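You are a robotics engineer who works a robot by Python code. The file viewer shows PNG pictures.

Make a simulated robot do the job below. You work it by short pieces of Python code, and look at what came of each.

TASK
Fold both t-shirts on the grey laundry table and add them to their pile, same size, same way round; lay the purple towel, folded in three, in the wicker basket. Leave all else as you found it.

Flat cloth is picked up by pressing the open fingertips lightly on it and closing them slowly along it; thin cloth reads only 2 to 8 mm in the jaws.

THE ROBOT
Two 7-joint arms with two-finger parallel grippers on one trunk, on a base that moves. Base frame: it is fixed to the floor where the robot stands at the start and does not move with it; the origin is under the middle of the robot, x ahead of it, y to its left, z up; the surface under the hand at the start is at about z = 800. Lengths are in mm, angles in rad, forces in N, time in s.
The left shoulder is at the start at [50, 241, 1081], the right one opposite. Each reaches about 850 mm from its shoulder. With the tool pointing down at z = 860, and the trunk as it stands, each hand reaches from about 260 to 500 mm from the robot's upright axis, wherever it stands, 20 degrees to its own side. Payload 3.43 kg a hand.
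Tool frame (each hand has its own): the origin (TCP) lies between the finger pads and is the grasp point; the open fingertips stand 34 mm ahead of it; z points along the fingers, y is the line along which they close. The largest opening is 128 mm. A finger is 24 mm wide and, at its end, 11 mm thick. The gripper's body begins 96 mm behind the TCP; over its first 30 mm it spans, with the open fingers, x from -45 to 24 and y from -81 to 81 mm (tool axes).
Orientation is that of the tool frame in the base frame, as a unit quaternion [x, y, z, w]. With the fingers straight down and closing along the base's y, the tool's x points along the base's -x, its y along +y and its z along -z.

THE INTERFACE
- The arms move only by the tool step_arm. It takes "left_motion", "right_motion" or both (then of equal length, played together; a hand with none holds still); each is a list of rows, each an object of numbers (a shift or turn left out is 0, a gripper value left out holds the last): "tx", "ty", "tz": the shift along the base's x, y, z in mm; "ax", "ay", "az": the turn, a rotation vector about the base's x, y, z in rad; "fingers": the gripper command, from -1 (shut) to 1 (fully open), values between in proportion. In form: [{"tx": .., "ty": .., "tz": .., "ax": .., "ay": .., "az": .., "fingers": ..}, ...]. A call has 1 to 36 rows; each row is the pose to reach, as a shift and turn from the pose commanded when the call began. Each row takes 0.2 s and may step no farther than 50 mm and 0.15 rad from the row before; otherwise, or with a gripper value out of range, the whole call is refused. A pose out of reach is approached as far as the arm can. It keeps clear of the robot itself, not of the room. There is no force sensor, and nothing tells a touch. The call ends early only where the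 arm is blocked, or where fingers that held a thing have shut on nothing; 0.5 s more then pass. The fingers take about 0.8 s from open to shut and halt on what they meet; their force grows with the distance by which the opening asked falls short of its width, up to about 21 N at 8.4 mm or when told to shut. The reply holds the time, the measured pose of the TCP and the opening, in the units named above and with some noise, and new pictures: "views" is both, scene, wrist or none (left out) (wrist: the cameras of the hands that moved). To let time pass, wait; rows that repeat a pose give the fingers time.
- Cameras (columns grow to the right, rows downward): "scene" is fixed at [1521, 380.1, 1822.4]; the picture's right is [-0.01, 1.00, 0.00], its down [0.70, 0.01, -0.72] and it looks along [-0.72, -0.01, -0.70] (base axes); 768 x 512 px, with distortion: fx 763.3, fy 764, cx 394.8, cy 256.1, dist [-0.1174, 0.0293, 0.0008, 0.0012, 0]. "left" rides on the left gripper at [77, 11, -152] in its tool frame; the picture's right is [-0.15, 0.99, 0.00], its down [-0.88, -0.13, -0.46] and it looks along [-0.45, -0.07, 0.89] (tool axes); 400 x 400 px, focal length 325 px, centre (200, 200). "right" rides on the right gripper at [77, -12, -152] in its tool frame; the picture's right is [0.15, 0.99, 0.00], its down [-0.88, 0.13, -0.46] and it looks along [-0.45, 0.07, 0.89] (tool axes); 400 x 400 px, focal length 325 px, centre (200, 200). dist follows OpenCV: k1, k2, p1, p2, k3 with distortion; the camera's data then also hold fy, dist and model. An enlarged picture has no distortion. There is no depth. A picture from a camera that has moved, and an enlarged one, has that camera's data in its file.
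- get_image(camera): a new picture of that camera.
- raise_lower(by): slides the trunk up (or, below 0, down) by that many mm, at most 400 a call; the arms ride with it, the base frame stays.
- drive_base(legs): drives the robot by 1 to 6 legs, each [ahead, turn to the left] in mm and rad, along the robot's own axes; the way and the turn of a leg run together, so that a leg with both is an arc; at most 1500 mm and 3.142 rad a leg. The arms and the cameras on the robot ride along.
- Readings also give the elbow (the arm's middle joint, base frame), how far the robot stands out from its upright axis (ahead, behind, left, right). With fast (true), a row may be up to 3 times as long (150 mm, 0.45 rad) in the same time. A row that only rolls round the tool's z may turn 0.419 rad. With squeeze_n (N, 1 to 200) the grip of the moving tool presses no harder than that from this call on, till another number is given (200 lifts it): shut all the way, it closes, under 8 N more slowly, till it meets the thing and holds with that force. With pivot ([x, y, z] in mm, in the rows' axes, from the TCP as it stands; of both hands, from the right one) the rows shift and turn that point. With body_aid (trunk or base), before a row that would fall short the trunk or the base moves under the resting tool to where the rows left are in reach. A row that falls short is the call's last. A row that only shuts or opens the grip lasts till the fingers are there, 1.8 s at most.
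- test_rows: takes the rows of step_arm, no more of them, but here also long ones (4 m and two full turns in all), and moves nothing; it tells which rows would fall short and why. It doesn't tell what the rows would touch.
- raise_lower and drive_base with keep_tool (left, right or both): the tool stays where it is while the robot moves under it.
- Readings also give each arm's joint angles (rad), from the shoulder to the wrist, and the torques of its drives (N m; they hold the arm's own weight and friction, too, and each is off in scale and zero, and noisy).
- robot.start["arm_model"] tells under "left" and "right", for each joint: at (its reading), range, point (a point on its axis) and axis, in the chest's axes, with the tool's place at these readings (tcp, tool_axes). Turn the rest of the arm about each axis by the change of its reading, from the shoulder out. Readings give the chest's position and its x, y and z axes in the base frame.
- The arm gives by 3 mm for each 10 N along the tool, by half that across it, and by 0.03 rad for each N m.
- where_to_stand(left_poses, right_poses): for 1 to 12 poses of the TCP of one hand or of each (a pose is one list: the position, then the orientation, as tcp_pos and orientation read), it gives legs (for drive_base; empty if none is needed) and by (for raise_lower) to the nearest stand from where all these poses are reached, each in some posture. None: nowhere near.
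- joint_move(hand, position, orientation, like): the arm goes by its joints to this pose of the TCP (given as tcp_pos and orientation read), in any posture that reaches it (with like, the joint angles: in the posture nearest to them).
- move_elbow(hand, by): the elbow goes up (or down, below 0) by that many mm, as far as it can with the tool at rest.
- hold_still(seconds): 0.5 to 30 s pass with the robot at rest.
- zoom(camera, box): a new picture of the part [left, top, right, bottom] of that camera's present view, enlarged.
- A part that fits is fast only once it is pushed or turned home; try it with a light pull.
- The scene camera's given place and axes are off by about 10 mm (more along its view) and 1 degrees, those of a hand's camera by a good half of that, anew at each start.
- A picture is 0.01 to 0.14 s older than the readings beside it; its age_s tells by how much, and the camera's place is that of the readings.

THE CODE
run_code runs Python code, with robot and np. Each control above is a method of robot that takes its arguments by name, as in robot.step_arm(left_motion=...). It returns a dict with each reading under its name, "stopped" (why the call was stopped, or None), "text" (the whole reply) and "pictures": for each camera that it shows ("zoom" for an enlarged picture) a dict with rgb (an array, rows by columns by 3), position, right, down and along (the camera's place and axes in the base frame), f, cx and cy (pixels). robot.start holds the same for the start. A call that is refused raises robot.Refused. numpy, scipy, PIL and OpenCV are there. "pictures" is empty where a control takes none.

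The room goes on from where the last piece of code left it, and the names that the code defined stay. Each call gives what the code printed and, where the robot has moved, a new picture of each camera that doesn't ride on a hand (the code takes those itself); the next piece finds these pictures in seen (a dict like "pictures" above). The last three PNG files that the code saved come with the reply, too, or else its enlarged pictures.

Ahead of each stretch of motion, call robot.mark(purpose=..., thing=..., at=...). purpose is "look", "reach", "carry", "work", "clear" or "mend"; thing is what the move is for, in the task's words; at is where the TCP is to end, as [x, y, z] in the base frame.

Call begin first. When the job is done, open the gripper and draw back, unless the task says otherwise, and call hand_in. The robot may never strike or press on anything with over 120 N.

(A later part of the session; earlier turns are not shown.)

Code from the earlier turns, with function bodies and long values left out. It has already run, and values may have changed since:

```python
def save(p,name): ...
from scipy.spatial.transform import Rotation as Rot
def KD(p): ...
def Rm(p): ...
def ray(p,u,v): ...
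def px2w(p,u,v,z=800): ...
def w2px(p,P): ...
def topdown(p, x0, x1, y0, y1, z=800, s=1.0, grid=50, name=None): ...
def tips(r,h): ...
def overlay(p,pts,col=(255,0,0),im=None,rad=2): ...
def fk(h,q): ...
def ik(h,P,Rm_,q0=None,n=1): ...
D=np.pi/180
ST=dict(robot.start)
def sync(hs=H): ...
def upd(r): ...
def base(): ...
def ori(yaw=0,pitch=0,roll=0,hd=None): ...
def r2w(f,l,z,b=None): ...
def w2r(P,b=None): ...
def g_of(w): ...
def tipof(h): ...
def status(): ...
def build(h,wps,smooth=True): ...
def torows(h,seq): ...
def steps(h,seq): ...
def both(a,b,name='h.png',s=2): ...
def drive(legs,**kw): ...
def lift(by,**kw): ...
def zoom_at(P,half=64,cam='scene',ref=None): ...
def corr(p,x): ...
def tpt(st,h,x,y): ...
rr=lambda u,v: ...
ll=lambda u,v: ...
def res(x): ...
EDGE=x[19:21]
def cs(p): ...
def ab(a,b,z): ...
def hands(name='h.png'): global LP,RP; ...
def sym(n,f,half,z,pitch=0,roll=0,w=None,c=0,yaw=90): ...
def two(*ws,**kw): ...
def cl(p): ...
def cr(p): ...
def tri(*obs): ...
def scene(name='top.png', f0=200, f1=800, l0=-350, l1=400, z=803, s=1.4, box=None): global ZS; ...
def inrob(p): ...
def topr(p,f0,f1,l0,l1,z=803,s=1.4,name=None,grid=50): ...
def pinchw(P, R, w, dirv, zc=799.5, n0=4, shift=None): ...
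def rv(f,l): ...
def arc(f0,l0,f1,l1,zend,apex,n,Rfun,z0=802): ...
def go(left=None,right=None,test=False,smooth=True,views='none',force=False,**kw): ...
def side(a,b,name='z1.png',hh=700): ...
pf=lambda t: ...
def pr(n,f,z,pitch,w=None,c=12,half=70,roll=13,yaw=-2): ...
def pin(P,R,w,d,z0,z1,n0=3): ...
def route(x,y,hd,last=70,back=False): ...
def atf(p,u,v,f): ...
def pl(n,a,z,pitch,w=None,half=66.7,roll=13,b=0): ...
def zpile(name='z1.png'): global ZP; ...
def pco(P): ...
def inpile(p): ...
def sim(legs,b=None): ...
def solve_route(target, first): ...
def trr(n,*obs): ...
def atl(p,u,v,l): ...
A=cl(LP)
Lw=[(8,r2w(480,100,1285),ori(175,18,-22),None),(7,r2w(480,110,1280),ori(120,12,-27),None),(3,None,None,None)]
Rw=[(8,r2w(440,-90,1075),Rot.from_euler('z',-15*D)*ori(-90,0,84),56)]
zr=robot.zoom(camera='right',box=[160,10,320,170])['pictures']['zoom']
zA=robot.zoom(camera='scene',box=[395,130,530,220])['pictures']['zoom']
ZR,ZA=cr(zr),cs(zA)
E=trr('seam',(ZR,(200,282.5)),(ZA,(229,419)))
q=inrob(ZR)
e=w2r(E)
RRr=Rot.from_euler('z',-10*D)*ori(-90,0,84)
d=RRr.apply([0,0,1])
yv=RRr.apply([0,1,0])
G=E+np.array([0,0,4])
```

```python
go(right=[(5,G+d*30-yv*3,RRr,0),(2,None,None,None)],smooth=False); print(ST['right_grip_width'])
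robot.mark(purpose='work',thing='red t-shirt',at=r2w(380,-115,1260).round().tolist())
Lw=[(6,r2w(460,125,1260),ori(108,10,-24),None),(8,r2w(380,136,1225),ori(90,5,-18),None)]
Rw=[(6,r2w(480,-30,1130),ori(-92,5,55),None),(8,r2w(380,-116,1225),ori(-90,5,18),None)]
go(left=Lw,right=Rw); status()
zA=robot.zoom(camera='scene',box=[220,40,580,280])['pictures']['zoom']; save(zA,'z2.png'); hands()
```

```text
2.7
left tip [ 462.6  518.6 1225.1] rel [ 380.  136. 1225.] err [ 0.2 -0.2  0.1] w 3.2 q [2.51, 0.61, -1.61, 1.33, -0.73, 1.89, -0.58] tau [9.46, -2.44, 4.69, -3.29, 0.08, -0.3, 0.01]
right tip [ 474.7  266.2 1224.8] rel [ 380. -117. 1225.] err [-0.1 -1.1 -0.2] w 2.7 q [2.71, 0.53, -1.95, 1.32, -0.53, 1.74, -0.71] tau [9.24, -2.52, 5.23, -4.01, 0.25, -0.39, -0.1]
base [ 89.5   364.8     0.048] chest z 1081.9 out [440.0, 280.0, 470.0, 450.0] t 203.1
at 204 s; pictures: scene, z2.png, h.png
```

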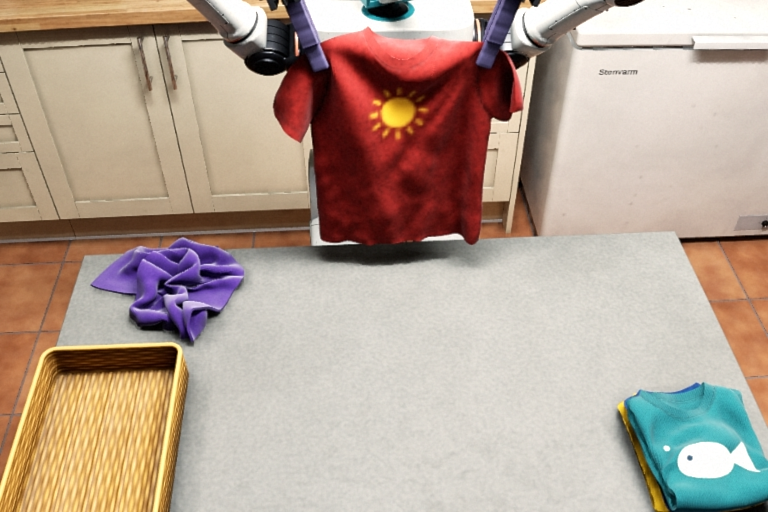

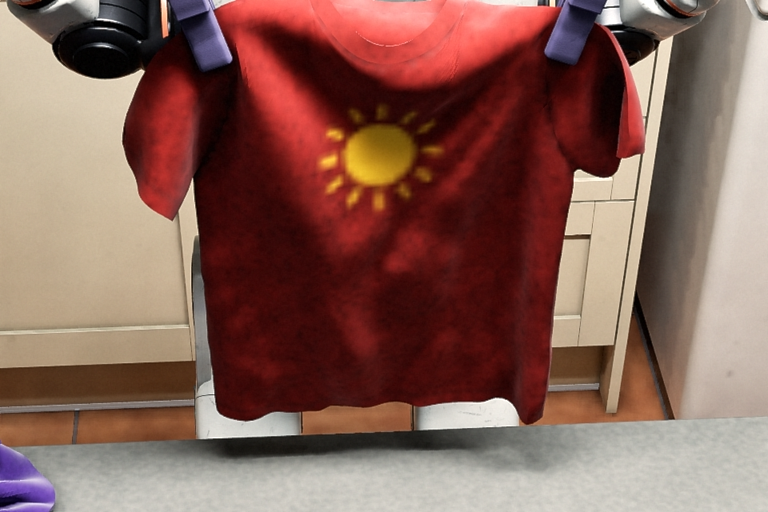

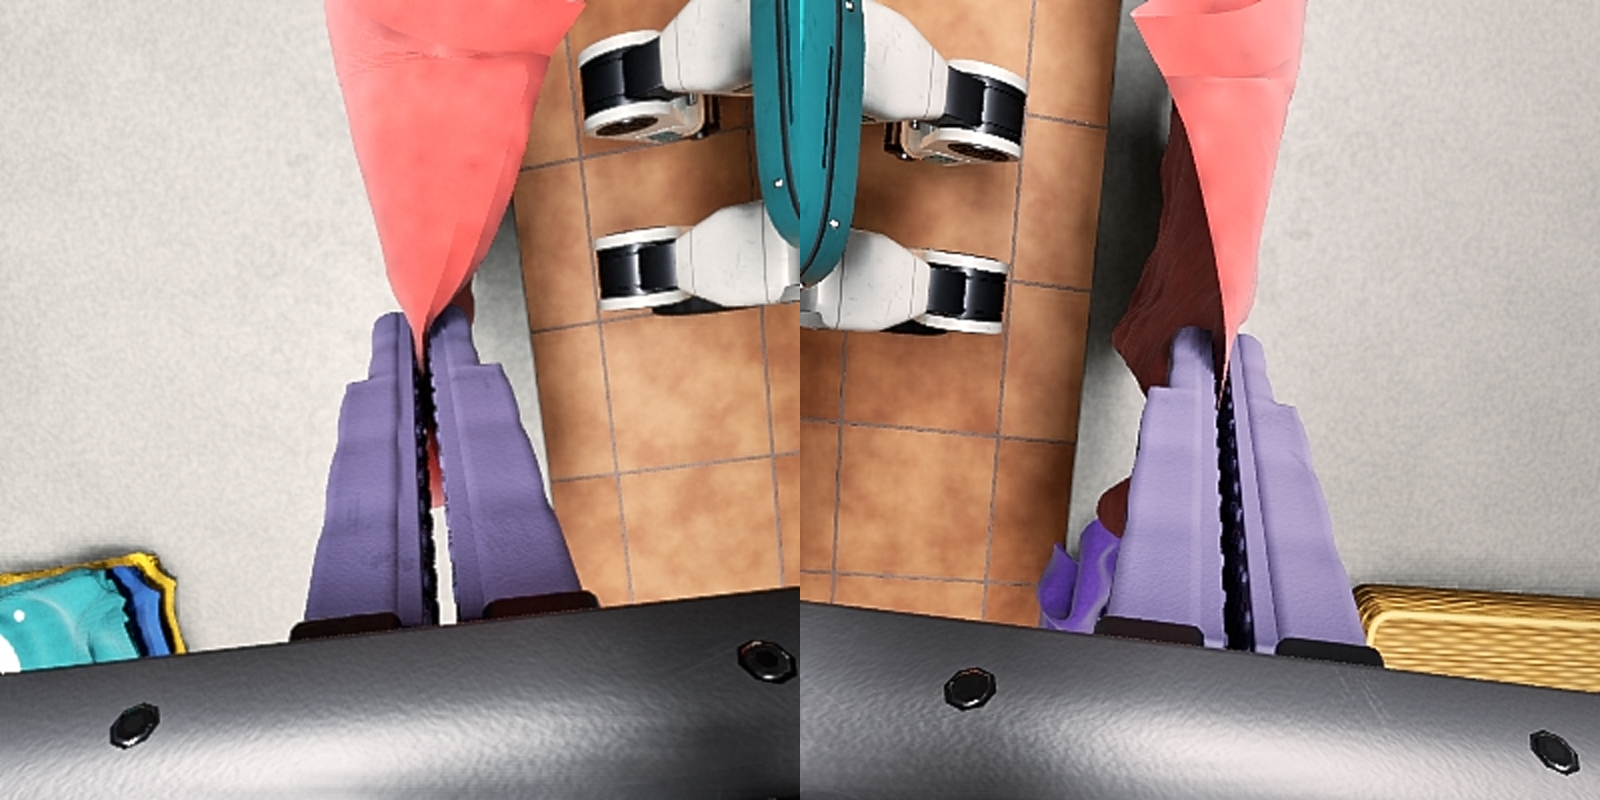

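```python
robot.mark(purpose='work',thing='red t-shirt',at=r2w(410,140,1240).round().tolist())
two(sym(6,430,130,1215,40,8,c=10)); status()
zA=robot.zoom(camera='scene',box=[220,50,580,290])['pictures']['zoom']; save(zA,'z2.png'); hands()
```

```text
left tip [ 511.5  525.5 1215.5] rel [ 429.  140. 1215.] err [-0.8  0.3  0.4] w 3.2 q [2.64, 0.74, -1.63, 1.84, -1.2, 1.56, -0.46] tau [6.92, -3.14, 4.4, -4.62, -0.71, -0.41, 0.12]
right tip [ 524.6  265.9 1215.7] rel [ 430. -120. 1216.] err [-0.3  0.2  0.6] w 2.7 q [2.67, 0.68, -1.68, 1.82, -1.17, 1.5, -0.44] tau [7.52, -3.17, 4.71, -4.53, -0.58, -0.37, -0.09]
base [ 89.5   364.8     0.048] chest z 1081.7 out [440.0, 280.0, 500.0, 480.0] t 205.4
at 206 s; pictures: scene, z2.png, h.png
```

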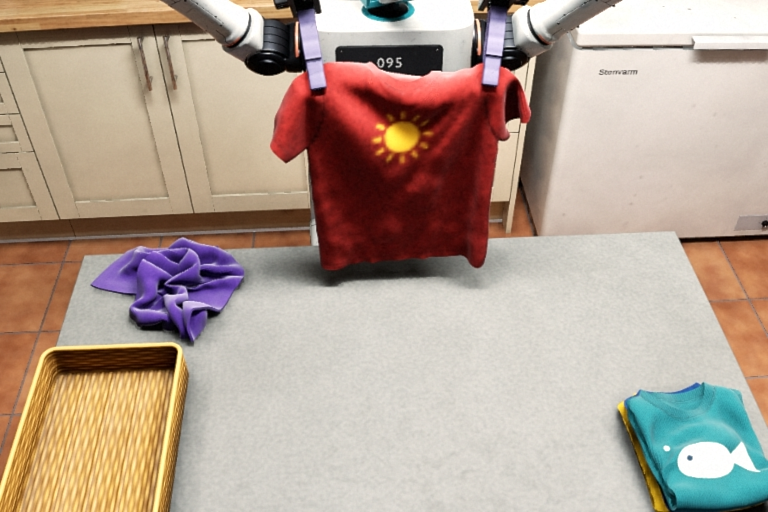

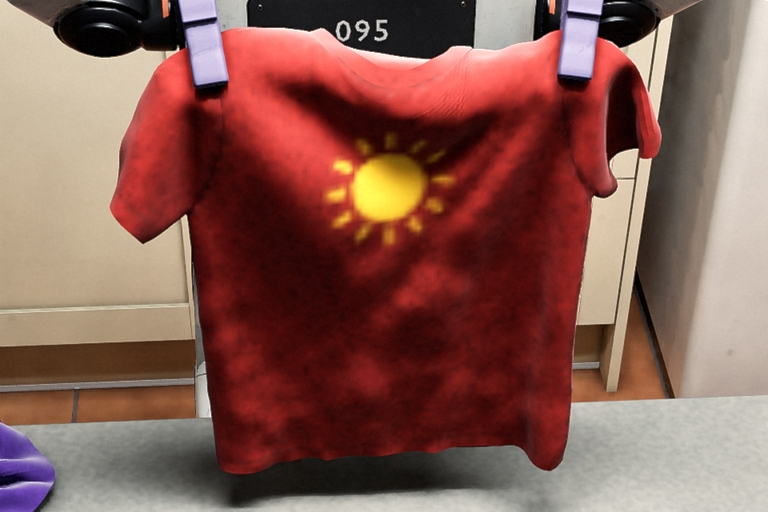

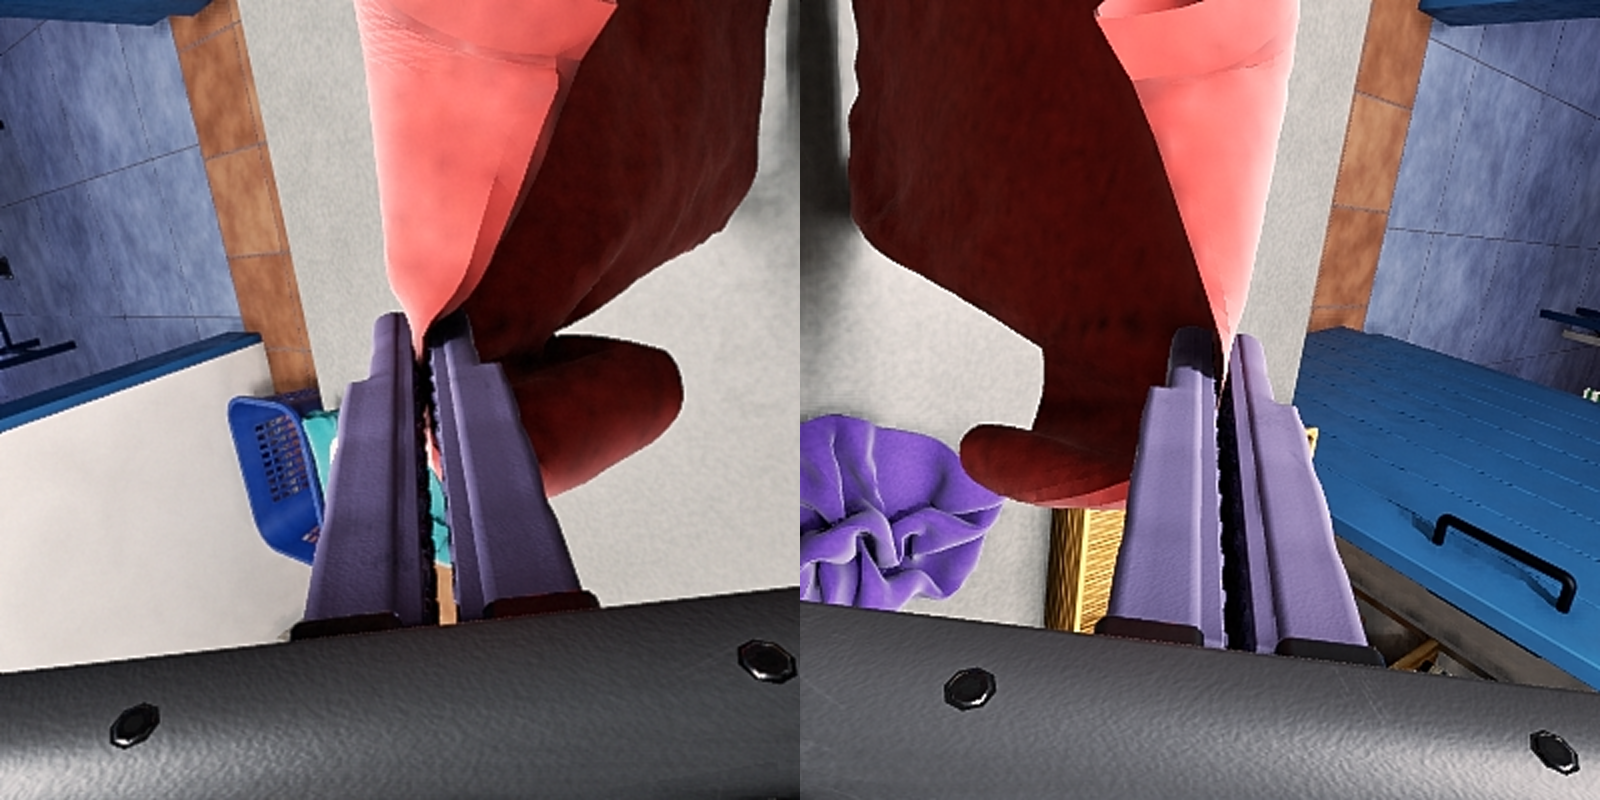

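```python
robot.mark(purpose='work',thing='red t-shirt',at=r2w(735,140,850).round().tolist())
W=[sym(4,350,130,1210,14,8,c=10),sym(3,280,130,1195,0,9,c=10),sym(8,260,130,940,0,7,c=10),sym(4,350,130,885,0,6,c=10),sym(8,570,130,855,0,6,c=10)]
two(*W)
drive([[82,0.018]]); print(w2r([EDGE[0]+EDGE[1]*370,370,800]))
two(sym(4,650,130,817,5,6,c=8)); status()
scene(); hands()
```

```text
[247.56673322 -12.8682491  800.        ]
left tip [809.9 544.8 817.6] rel [649. 138. 818.] err [-0.2  0.2  0.6] w 3.2 q [1.71, 0.22, -1.94, 0.76, -1.18, 1.31, -1.09] tau [18.68, 0.34, 4.61, -1.66, -0.1, -0.25, 0.16]
right tip [825.8 285.4 817.1] rel [ 650. -122.  817.] err [0.2 0.1 0.1] w 2.7 q [1.71, 0.18, -1.96, 0.73, -1.15, 1.31, -1.09] tau [19.24, -0.16, 5.04, -1.48, -0.03, -0.26, -0.01]
base [169.9  368.     0.06] chest z 1082.3 out [700.0, 280.0, 360.0, 350.0] t 214.7
at 216 s; pictures: scene, top.png, h.png
```

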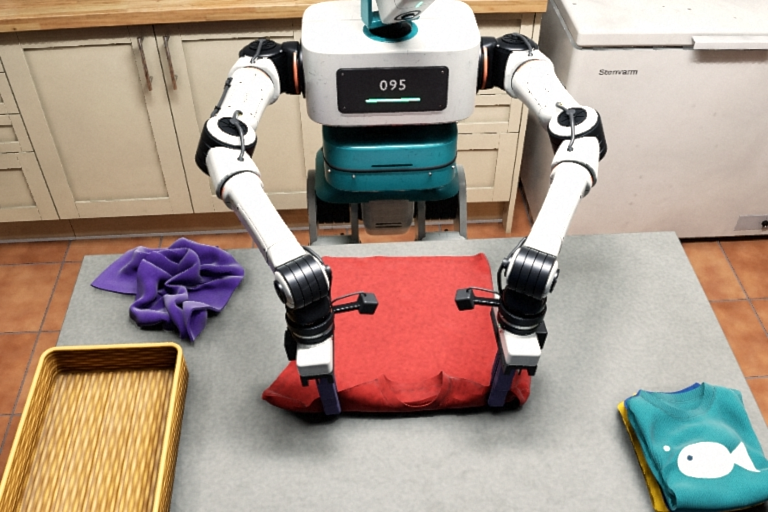

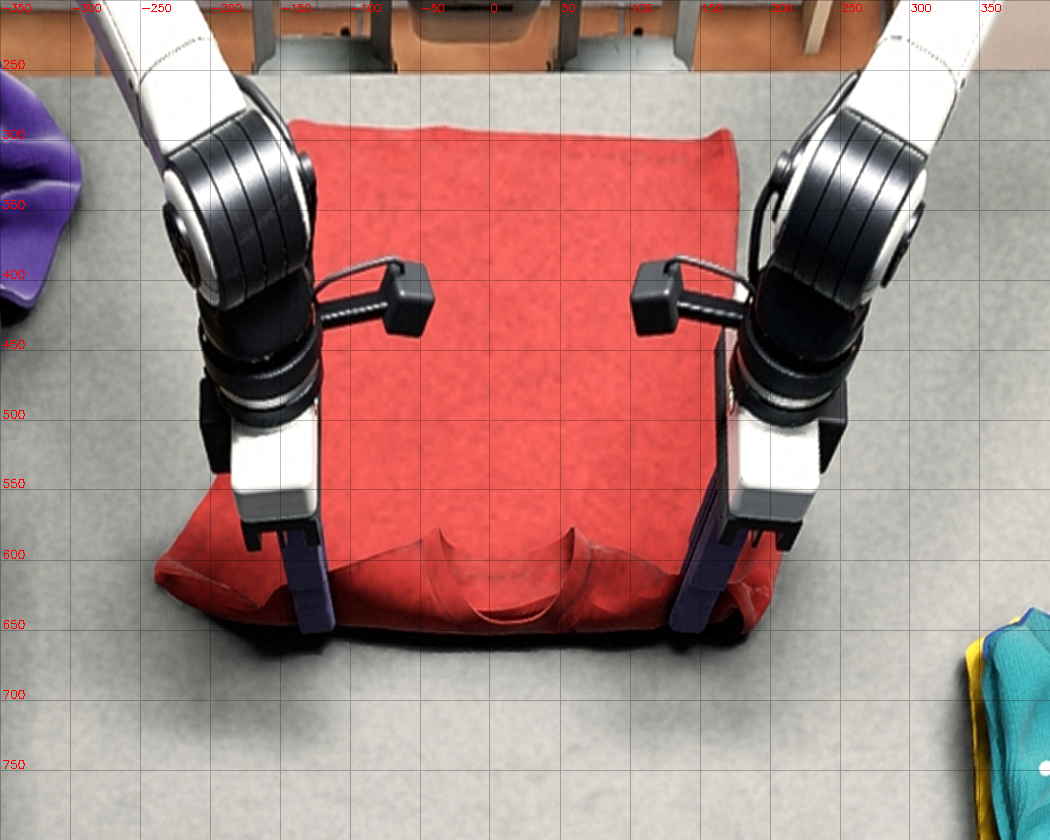

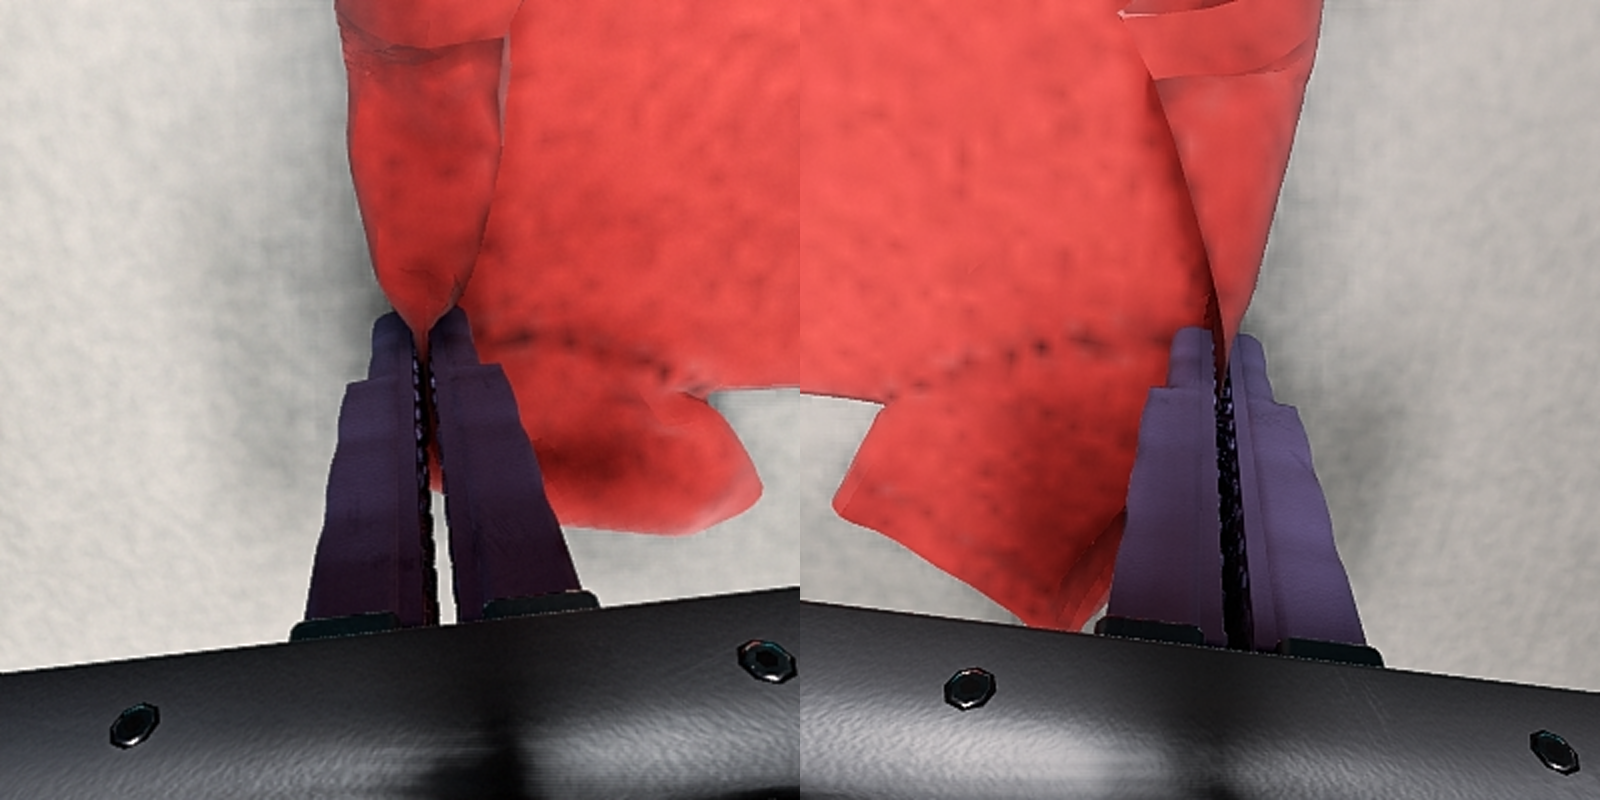

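```python
robot.mark(purpose='clear',thing='red t-shirt',at=r2w(735,140,910).round().tolist())
two(sym(3,666,130,817,10,5,w=40,c=8),sym(4,738,130,821,26,4,w=40,c=8),sym(3,745,140,885,29,2,w=40,c=8))
robot.mark(purpose='reach',thing='red t-shirt',at=r2w(595,-215,934).round().tolist())
go(left=[(7,r2w(500,60,930),ori(45,10),None),(7,r2w(310,-125,900),ori(-2),32)],right=[(7,r2w(660,-190,920),ori(-135,14),None),(7,r2w(600,-215,900),ori(-182),34)]); status(); scene(); hands()
```

```text
left tip [486.5 261.2 900.5] rel [ 310. -126.  900.] err [-0.3 -0.6  0.5] w 32.9 q [2.04, -0.17, -1.7, 1.57, -1.1, 1.38, -1.51] tau [10.63, 4.0, 6.49, -2.28, -0.06, -0.12, 0.16]
right tip [780.7 188.7 899.9] rel [ 599. -216.  900.] err [-1.1 -0.8 -0.1] w 33.7 q [2.0, 0.37, -2.17, 0.99, -1.0, 1.45, 0.51] tau [17.57, -2.02, 5.61, -2.94, -0.04, 0.0, -0.08]
base [169.9  368.     0.06] chest z 1083.1 out [700.0, 280.0, 300.0, 410.0] t 222.1
at 222 s; pictures: scene, top.png, h.png
```

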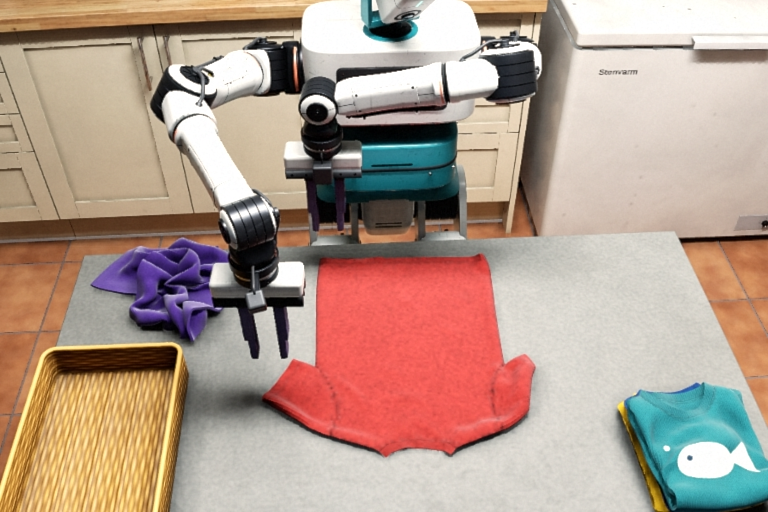

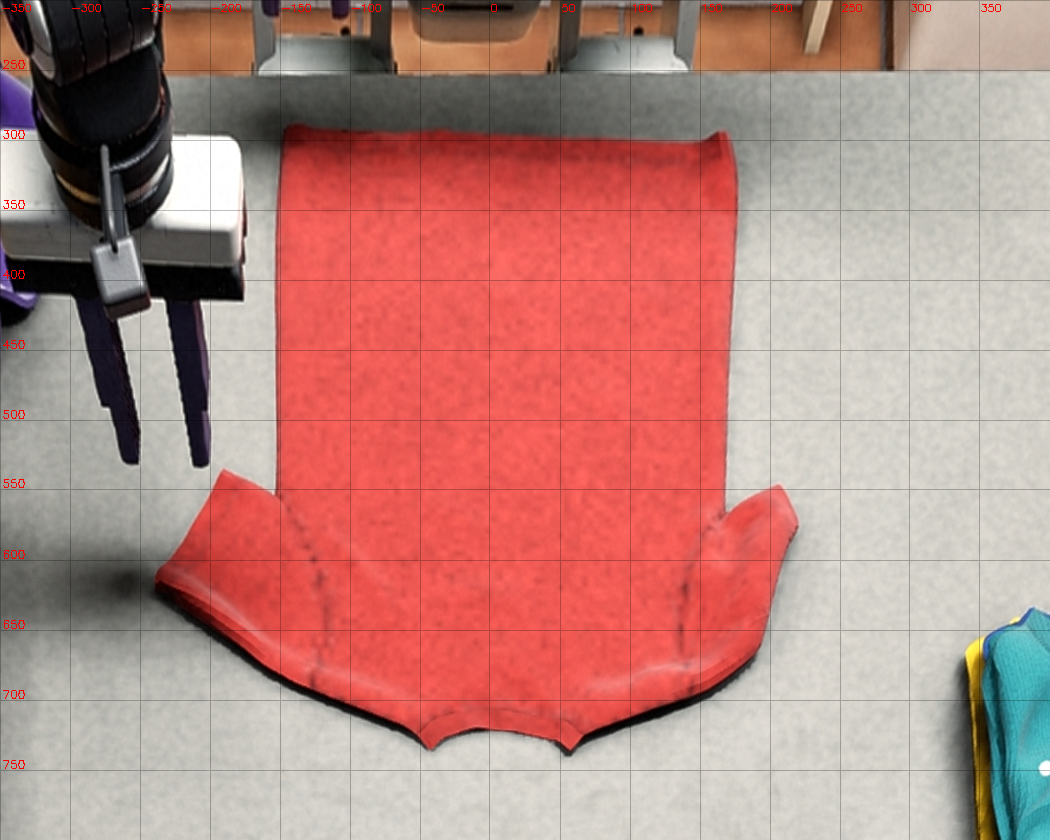

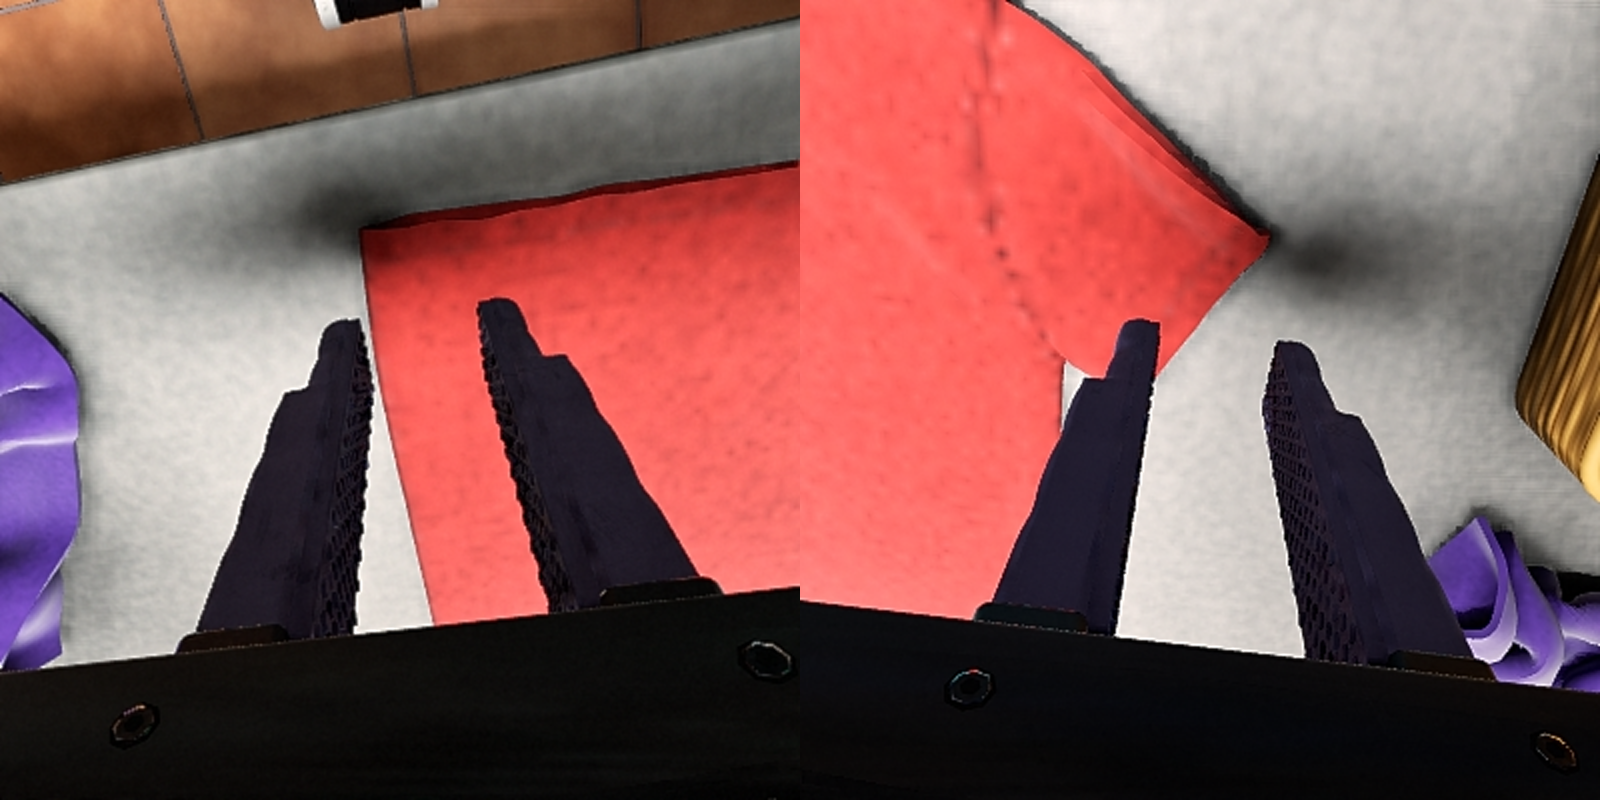

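```python
robot.mark(purpose='reach',thing='red t-shirt',at=r2w(608,-192,834).round().tolist())
go(left=pinchw(r2w(313,-127.5,0),ori(-1),32,rv(0,1),shift=15),right=pinchw(r2w(608,-206,0),ori(-181),33,rv(0,1),shift=15),smooth=False); status(); hands()
```

```text
left tip [489.4 273.1 802.4] rel [ 313. -114.  802.] err [ 0.2 -1.3  2.9] w 5.5 q [1.89, -0.18, -1.87, 1.65, -1.26, 1.2, -1.44] tau [9.62, 2.03, 3.56, -0.54, -0.03, 0.44, 0.06]
right tip [787.9 213.1 802.6] rel [ 608. -192.  803.] err [-0.6 -0.6  3.1] w 4.4 q [1.81, 0.31, -2.17, 0.96, -1.07, 1.29, 0.53] tau [14.81, -1.24, 4.84, -0.98, 0.33, -0.21, -0.01]
base [169.9  368.     0.06] chest z 1083.1 out [710.0, 280.0, 300.0, 390.0] t 225.4
at 225 s; pictures: scene, h.png
```

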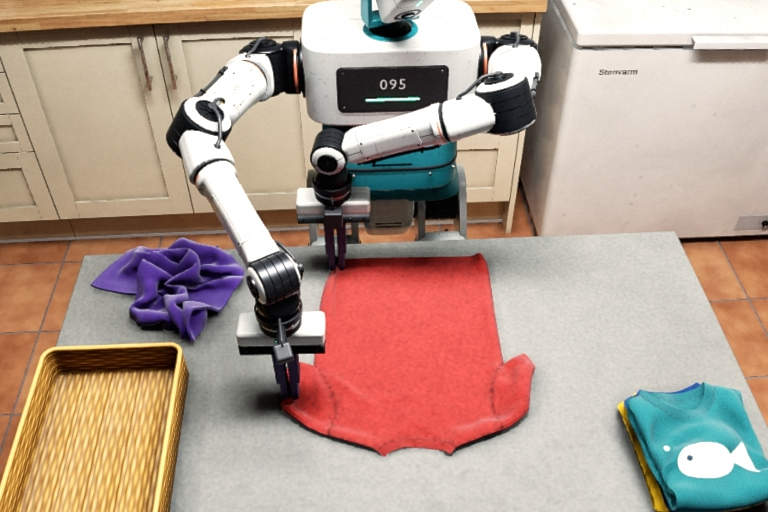

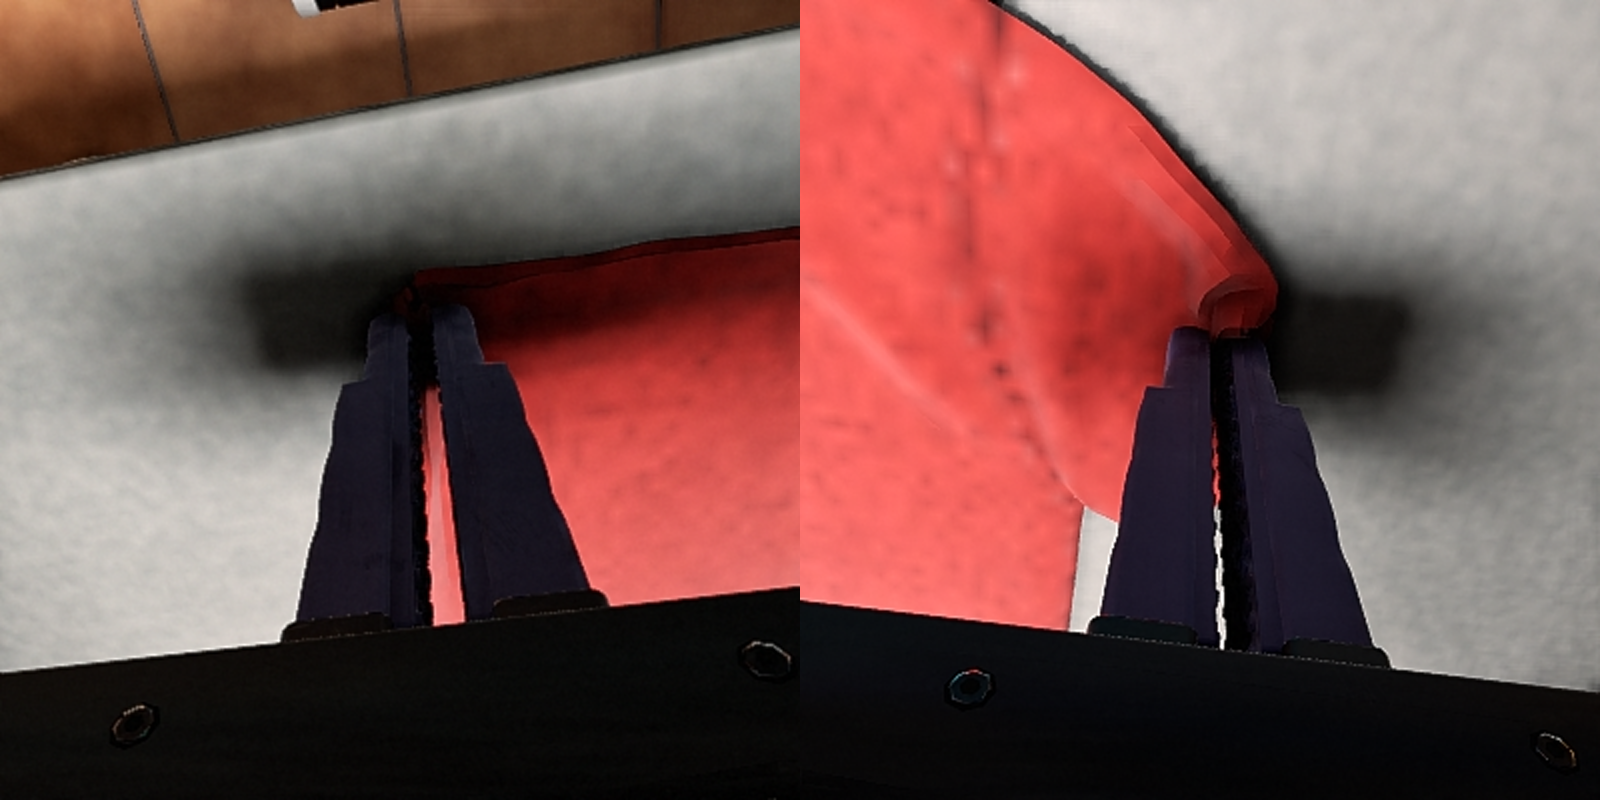

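```python
robot.mark(purpose='work',thing='red t-shirt',at=r2w(607,12,854).round().tolist())
go(left=arc(313,-114,314,-46,821,25,12,lambda t:ori(-1,0,-30*t)),right=arc(608,-192,613,12,820,76,12,lambda t:ori(-181,10*t))); status(); scene()
```

```text
left tip [486.4 341.6 821.9] rel [314. -45. 822.] err [0.4 0.6 1. ] w 5.2 q [1.83, 0.5, -1.93, 2.22, -1.58, 0.73, -1.46] tau [11.42, -0.46, 6.16, -0.52, -0.02, -0.66, 0.14]
right tip [780.3 416.6 820.3] rel [612.  12. 820.] err [-0.8 -0.3  0.3] w 4.2 q [1.82, -0.11, -2.15, 0.84, -1.09, 1.2, 0.86] tau [16.94, 1.16, 4.63, -2.55, -0.21, -0.26, -0.03]
base [169.9  368.     0.06] chest z 1083.3 out [680.0, 280.0, 440.0, 300.0] t 228.3
at 228 s; pictures: scene, top.png
```

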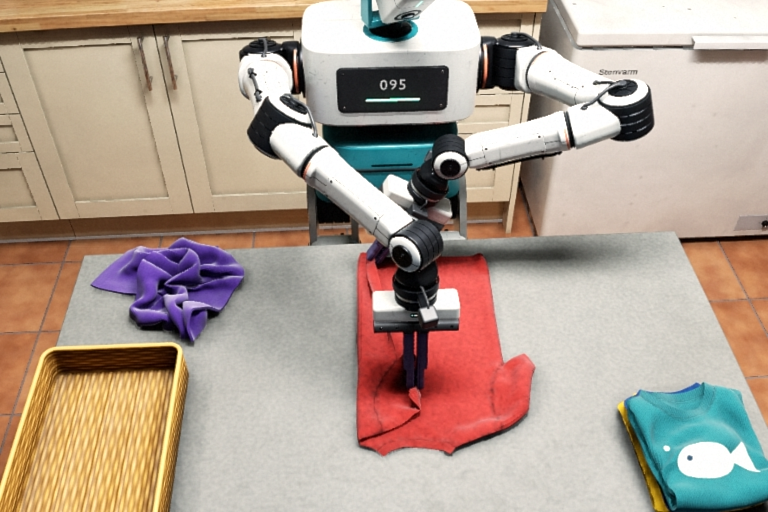

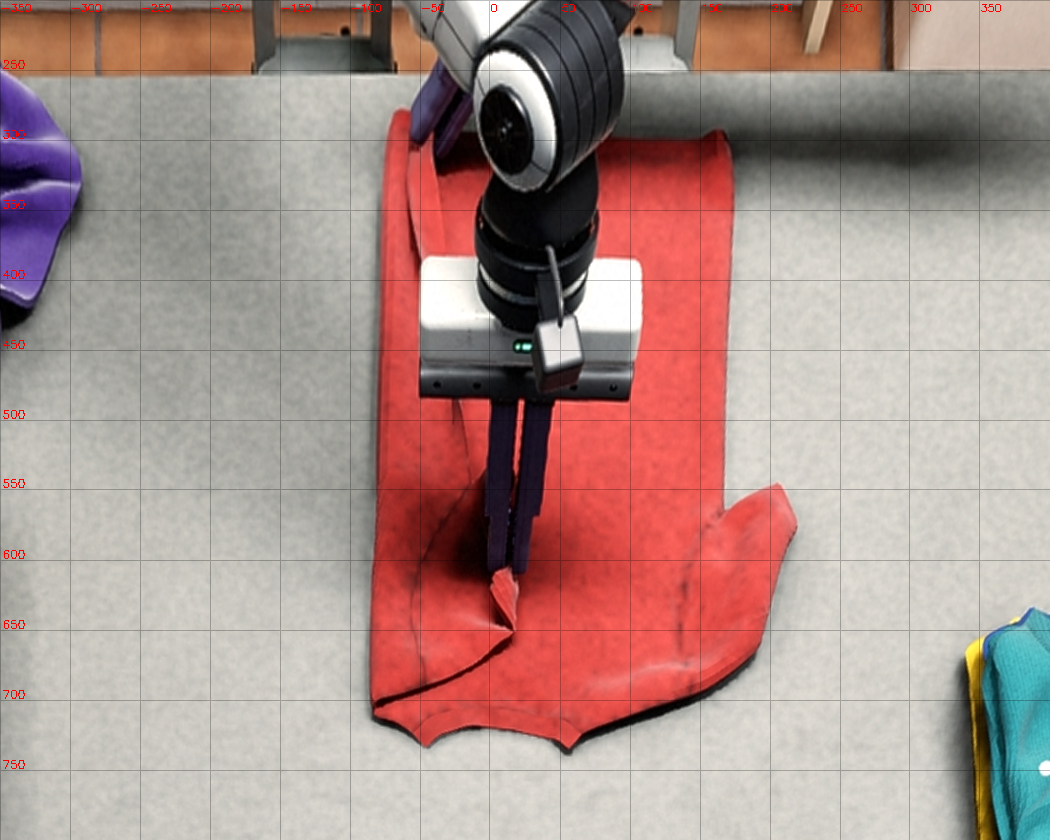

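```python
robot.mark(purpose='clear',thing='red t-shirt',at=r2w(600,85,900).round().tolist())
go(left=[(3,r2w(314,-38,817),ori(-1,0,-18),26),(4,r2w(315,14,812),ori(-1,0,-3),None),(3,r2w(320,70,865),ori(15,0,0),30)],
   right=[(3,r2w(613,16,817),ori(-181,13),28),(4,r2w(613,78,816),ori(-181,21),None),(3,r2w(595,85,870),ori(-165,19),30)])
robot.mark(purpose='reach',thing='red t-shirt',at=r2w(600,190,934).round().tolist())
Lw=[(8,r2w(400,300,915),ori(65),None),(7,r2w(550,270,915),ori(122),None),(7,r2w(610,190,895),ori(179),34)]
Rw=[(8,r2w(465,-20,915),ori(-105,5),None),(7,r2w(340,40,915),ori(-55),None),(7,r2w(320,150,890),ori(-1),33)]
go(left=Lw,right=Rw); status(); scene(); hands()
```

```text
left tip [767.8 593.8 895.6] rel [610. 190. 896.] err [ 0.4 -0.4  0.6] w 33.1 q [1.95, 0.27, -2.15, 0.87, -0.99, 1.47, 0.45] tau [17.89, 0.31, 4.48, -2.74, -0.12, -0.17, 0.07]
right tip [478.7 536.4 890.3] rel [318. 150. 890.] err [-1.4 -0.6  0.3] w 31.2 q [1.89, -0.23, -1.6, 1.47, -1.24, 1.5, -1.45] tau [12.4, 2.63, 7.33, -1.13, -0.07, -0.09, -0.01]
base [169.9  368.     0.06] chest z 1081.6 out [710.0, 280.0, 380.0, 300.0] t 235.9
at 236 s; pictures: scene, top.png, h.png
```

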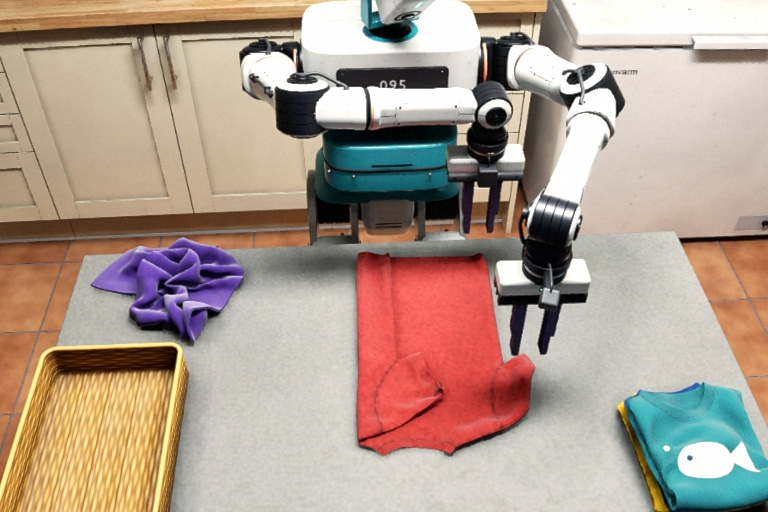

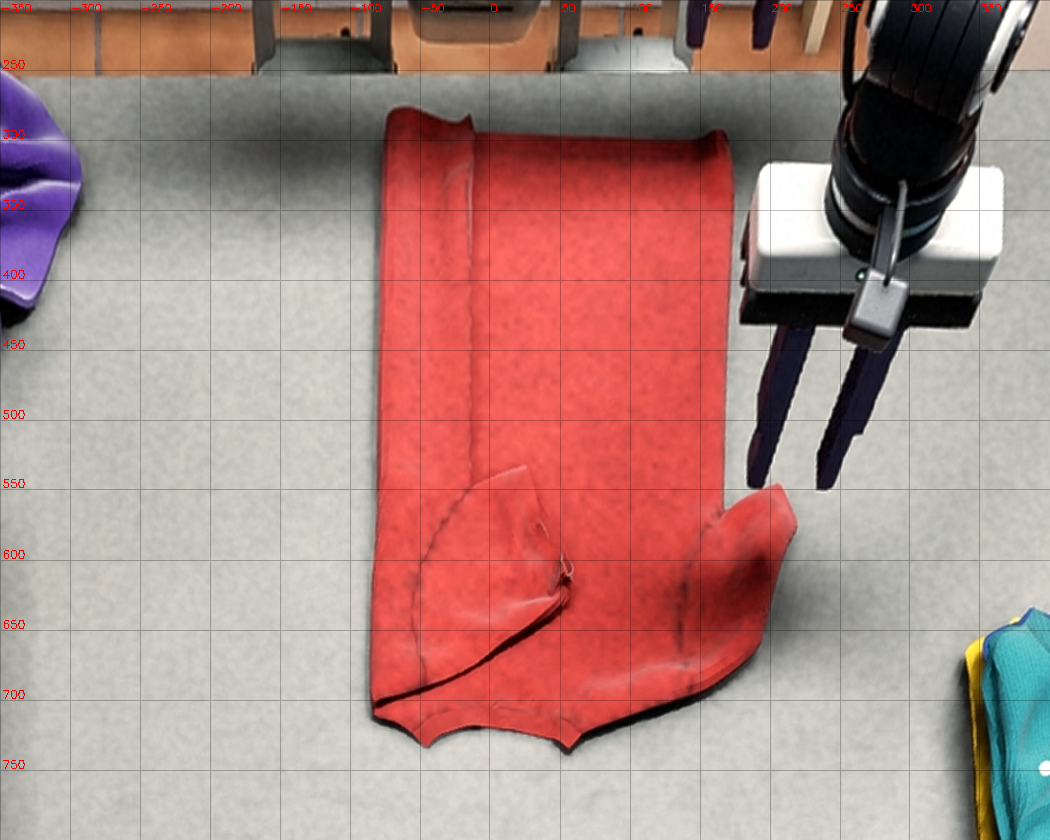

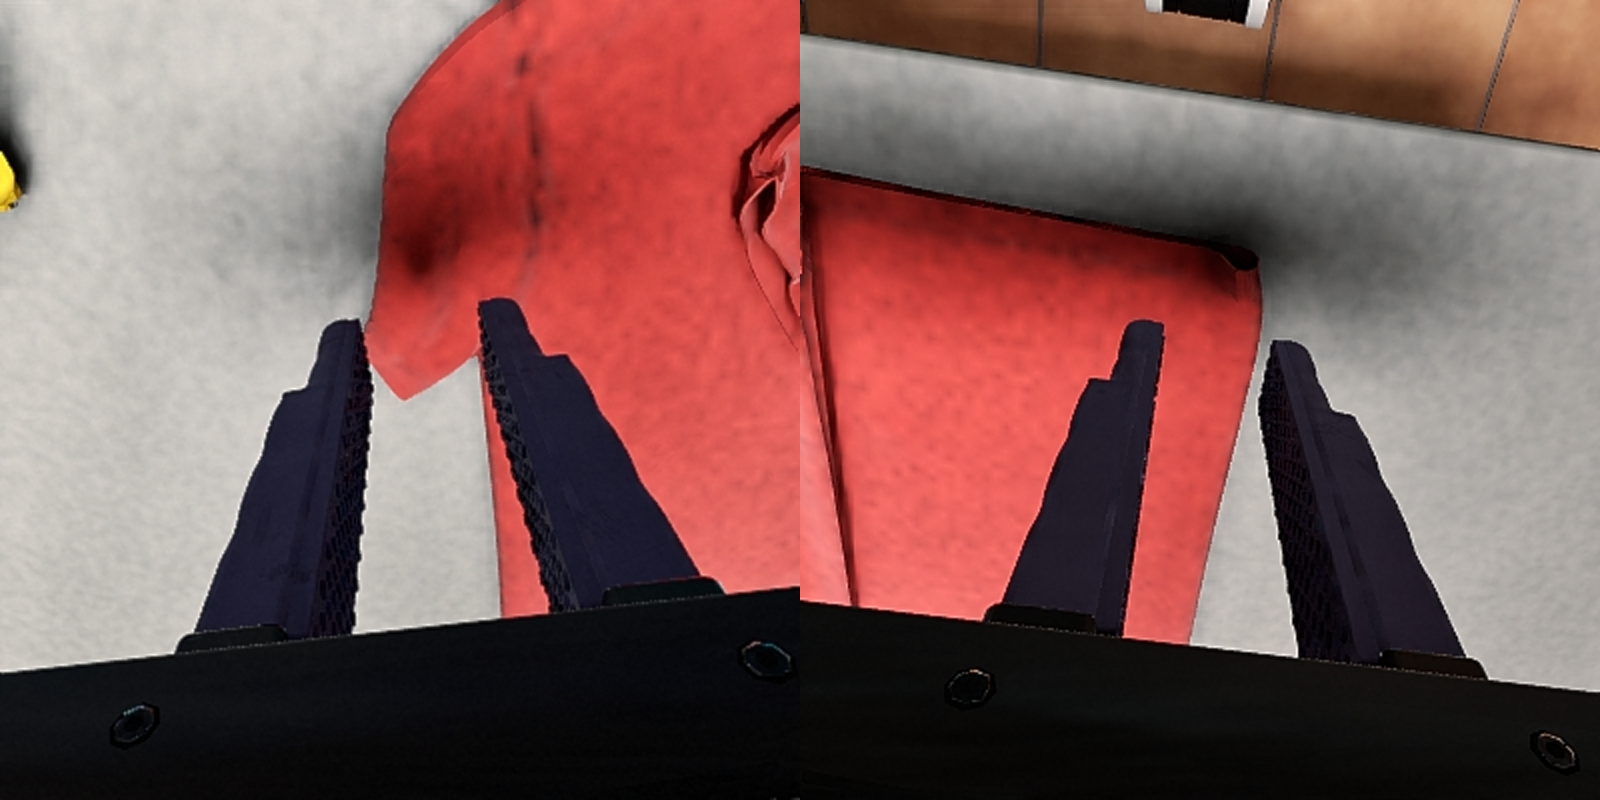

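```python
robot.mark(purpose='reach',thing='red t-shirt',at=r2w(612,170,836).round().tolist())
go(left=pinchw(r2w(612,184,0),ori(179),33,rv(0,-1),zc=801.5,shift=14),right=pinchw(r2w(321,152,0),ori(-1),33,rv(0,-1),shift=15),smooth=False); status()
if min(ST['left_grip_width'],ST['right_grip_width'])>2:
    robot.mark(purpose='work',thing='red t-shirt',at=r2w(610,36,858).round().tolist())
    go(left=arc(612,170,610,34,823,52,12,lambda t:ori(179,8*t),z0=805),right=arc(321,137,320,77,821,23,12,lambda t:ori(-1,0,30*t))); status()
scene(); hands()
```

```text
left tip [771.2 575.7 804.3] rel [613. 171. 804.] err [0.4 1.4 2.8] w 6.4 q [1.8, 0.25, -2.16, 0.9, -1.05, 1.31, 0.5] tau [14.65, -0.98, 4.42, -1.77, 0.16, -0.28, 0.07]
right tip [480.9 525.7 802.4] rel [320. 139. 802.] err [-1.4  1.5  2.9] w 5.5 q [1.76, -0.21, -1.76, 1.55, -1.38, 1.35, -1.4] tau [10.71, 0.71, 4.75, 0.07, 0.19, 0.36, -0.02]
base [169.9  368.     0.06] chest z 1081.6 out [710.0, 280.0, 380.0, 300.0] t 239.2
left tip [776.8 438.4 823.3] rel [610.  34. 823.] err [ 0.2 -0.   0.3] w 6.2 q [1.85, -0.0, -2.16, 0.93, -1.07, 1.21, 0.78] tau [16.97, 1.06, 4.74, -3.65, -0.23, -0.09, 0.01]
right tip [483.8 463.5 820.9] rel [319.  76. 821.] err [-0.9 -0.7 -0.1] w 5.2 q [1.64, 0.44, -1.74, 2.15, -1.68, 0.9, -1.38] tau [12.62, -1.18, 7.5, 0.16, 0.03, -0.46, 0.0]
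base [169.9  368.     0.06] chest z 1082.7 out [680.0, 280.0, 300.0, 420.0] t 242.1
at 243 s; pictures: scene, top.png, h.png
```

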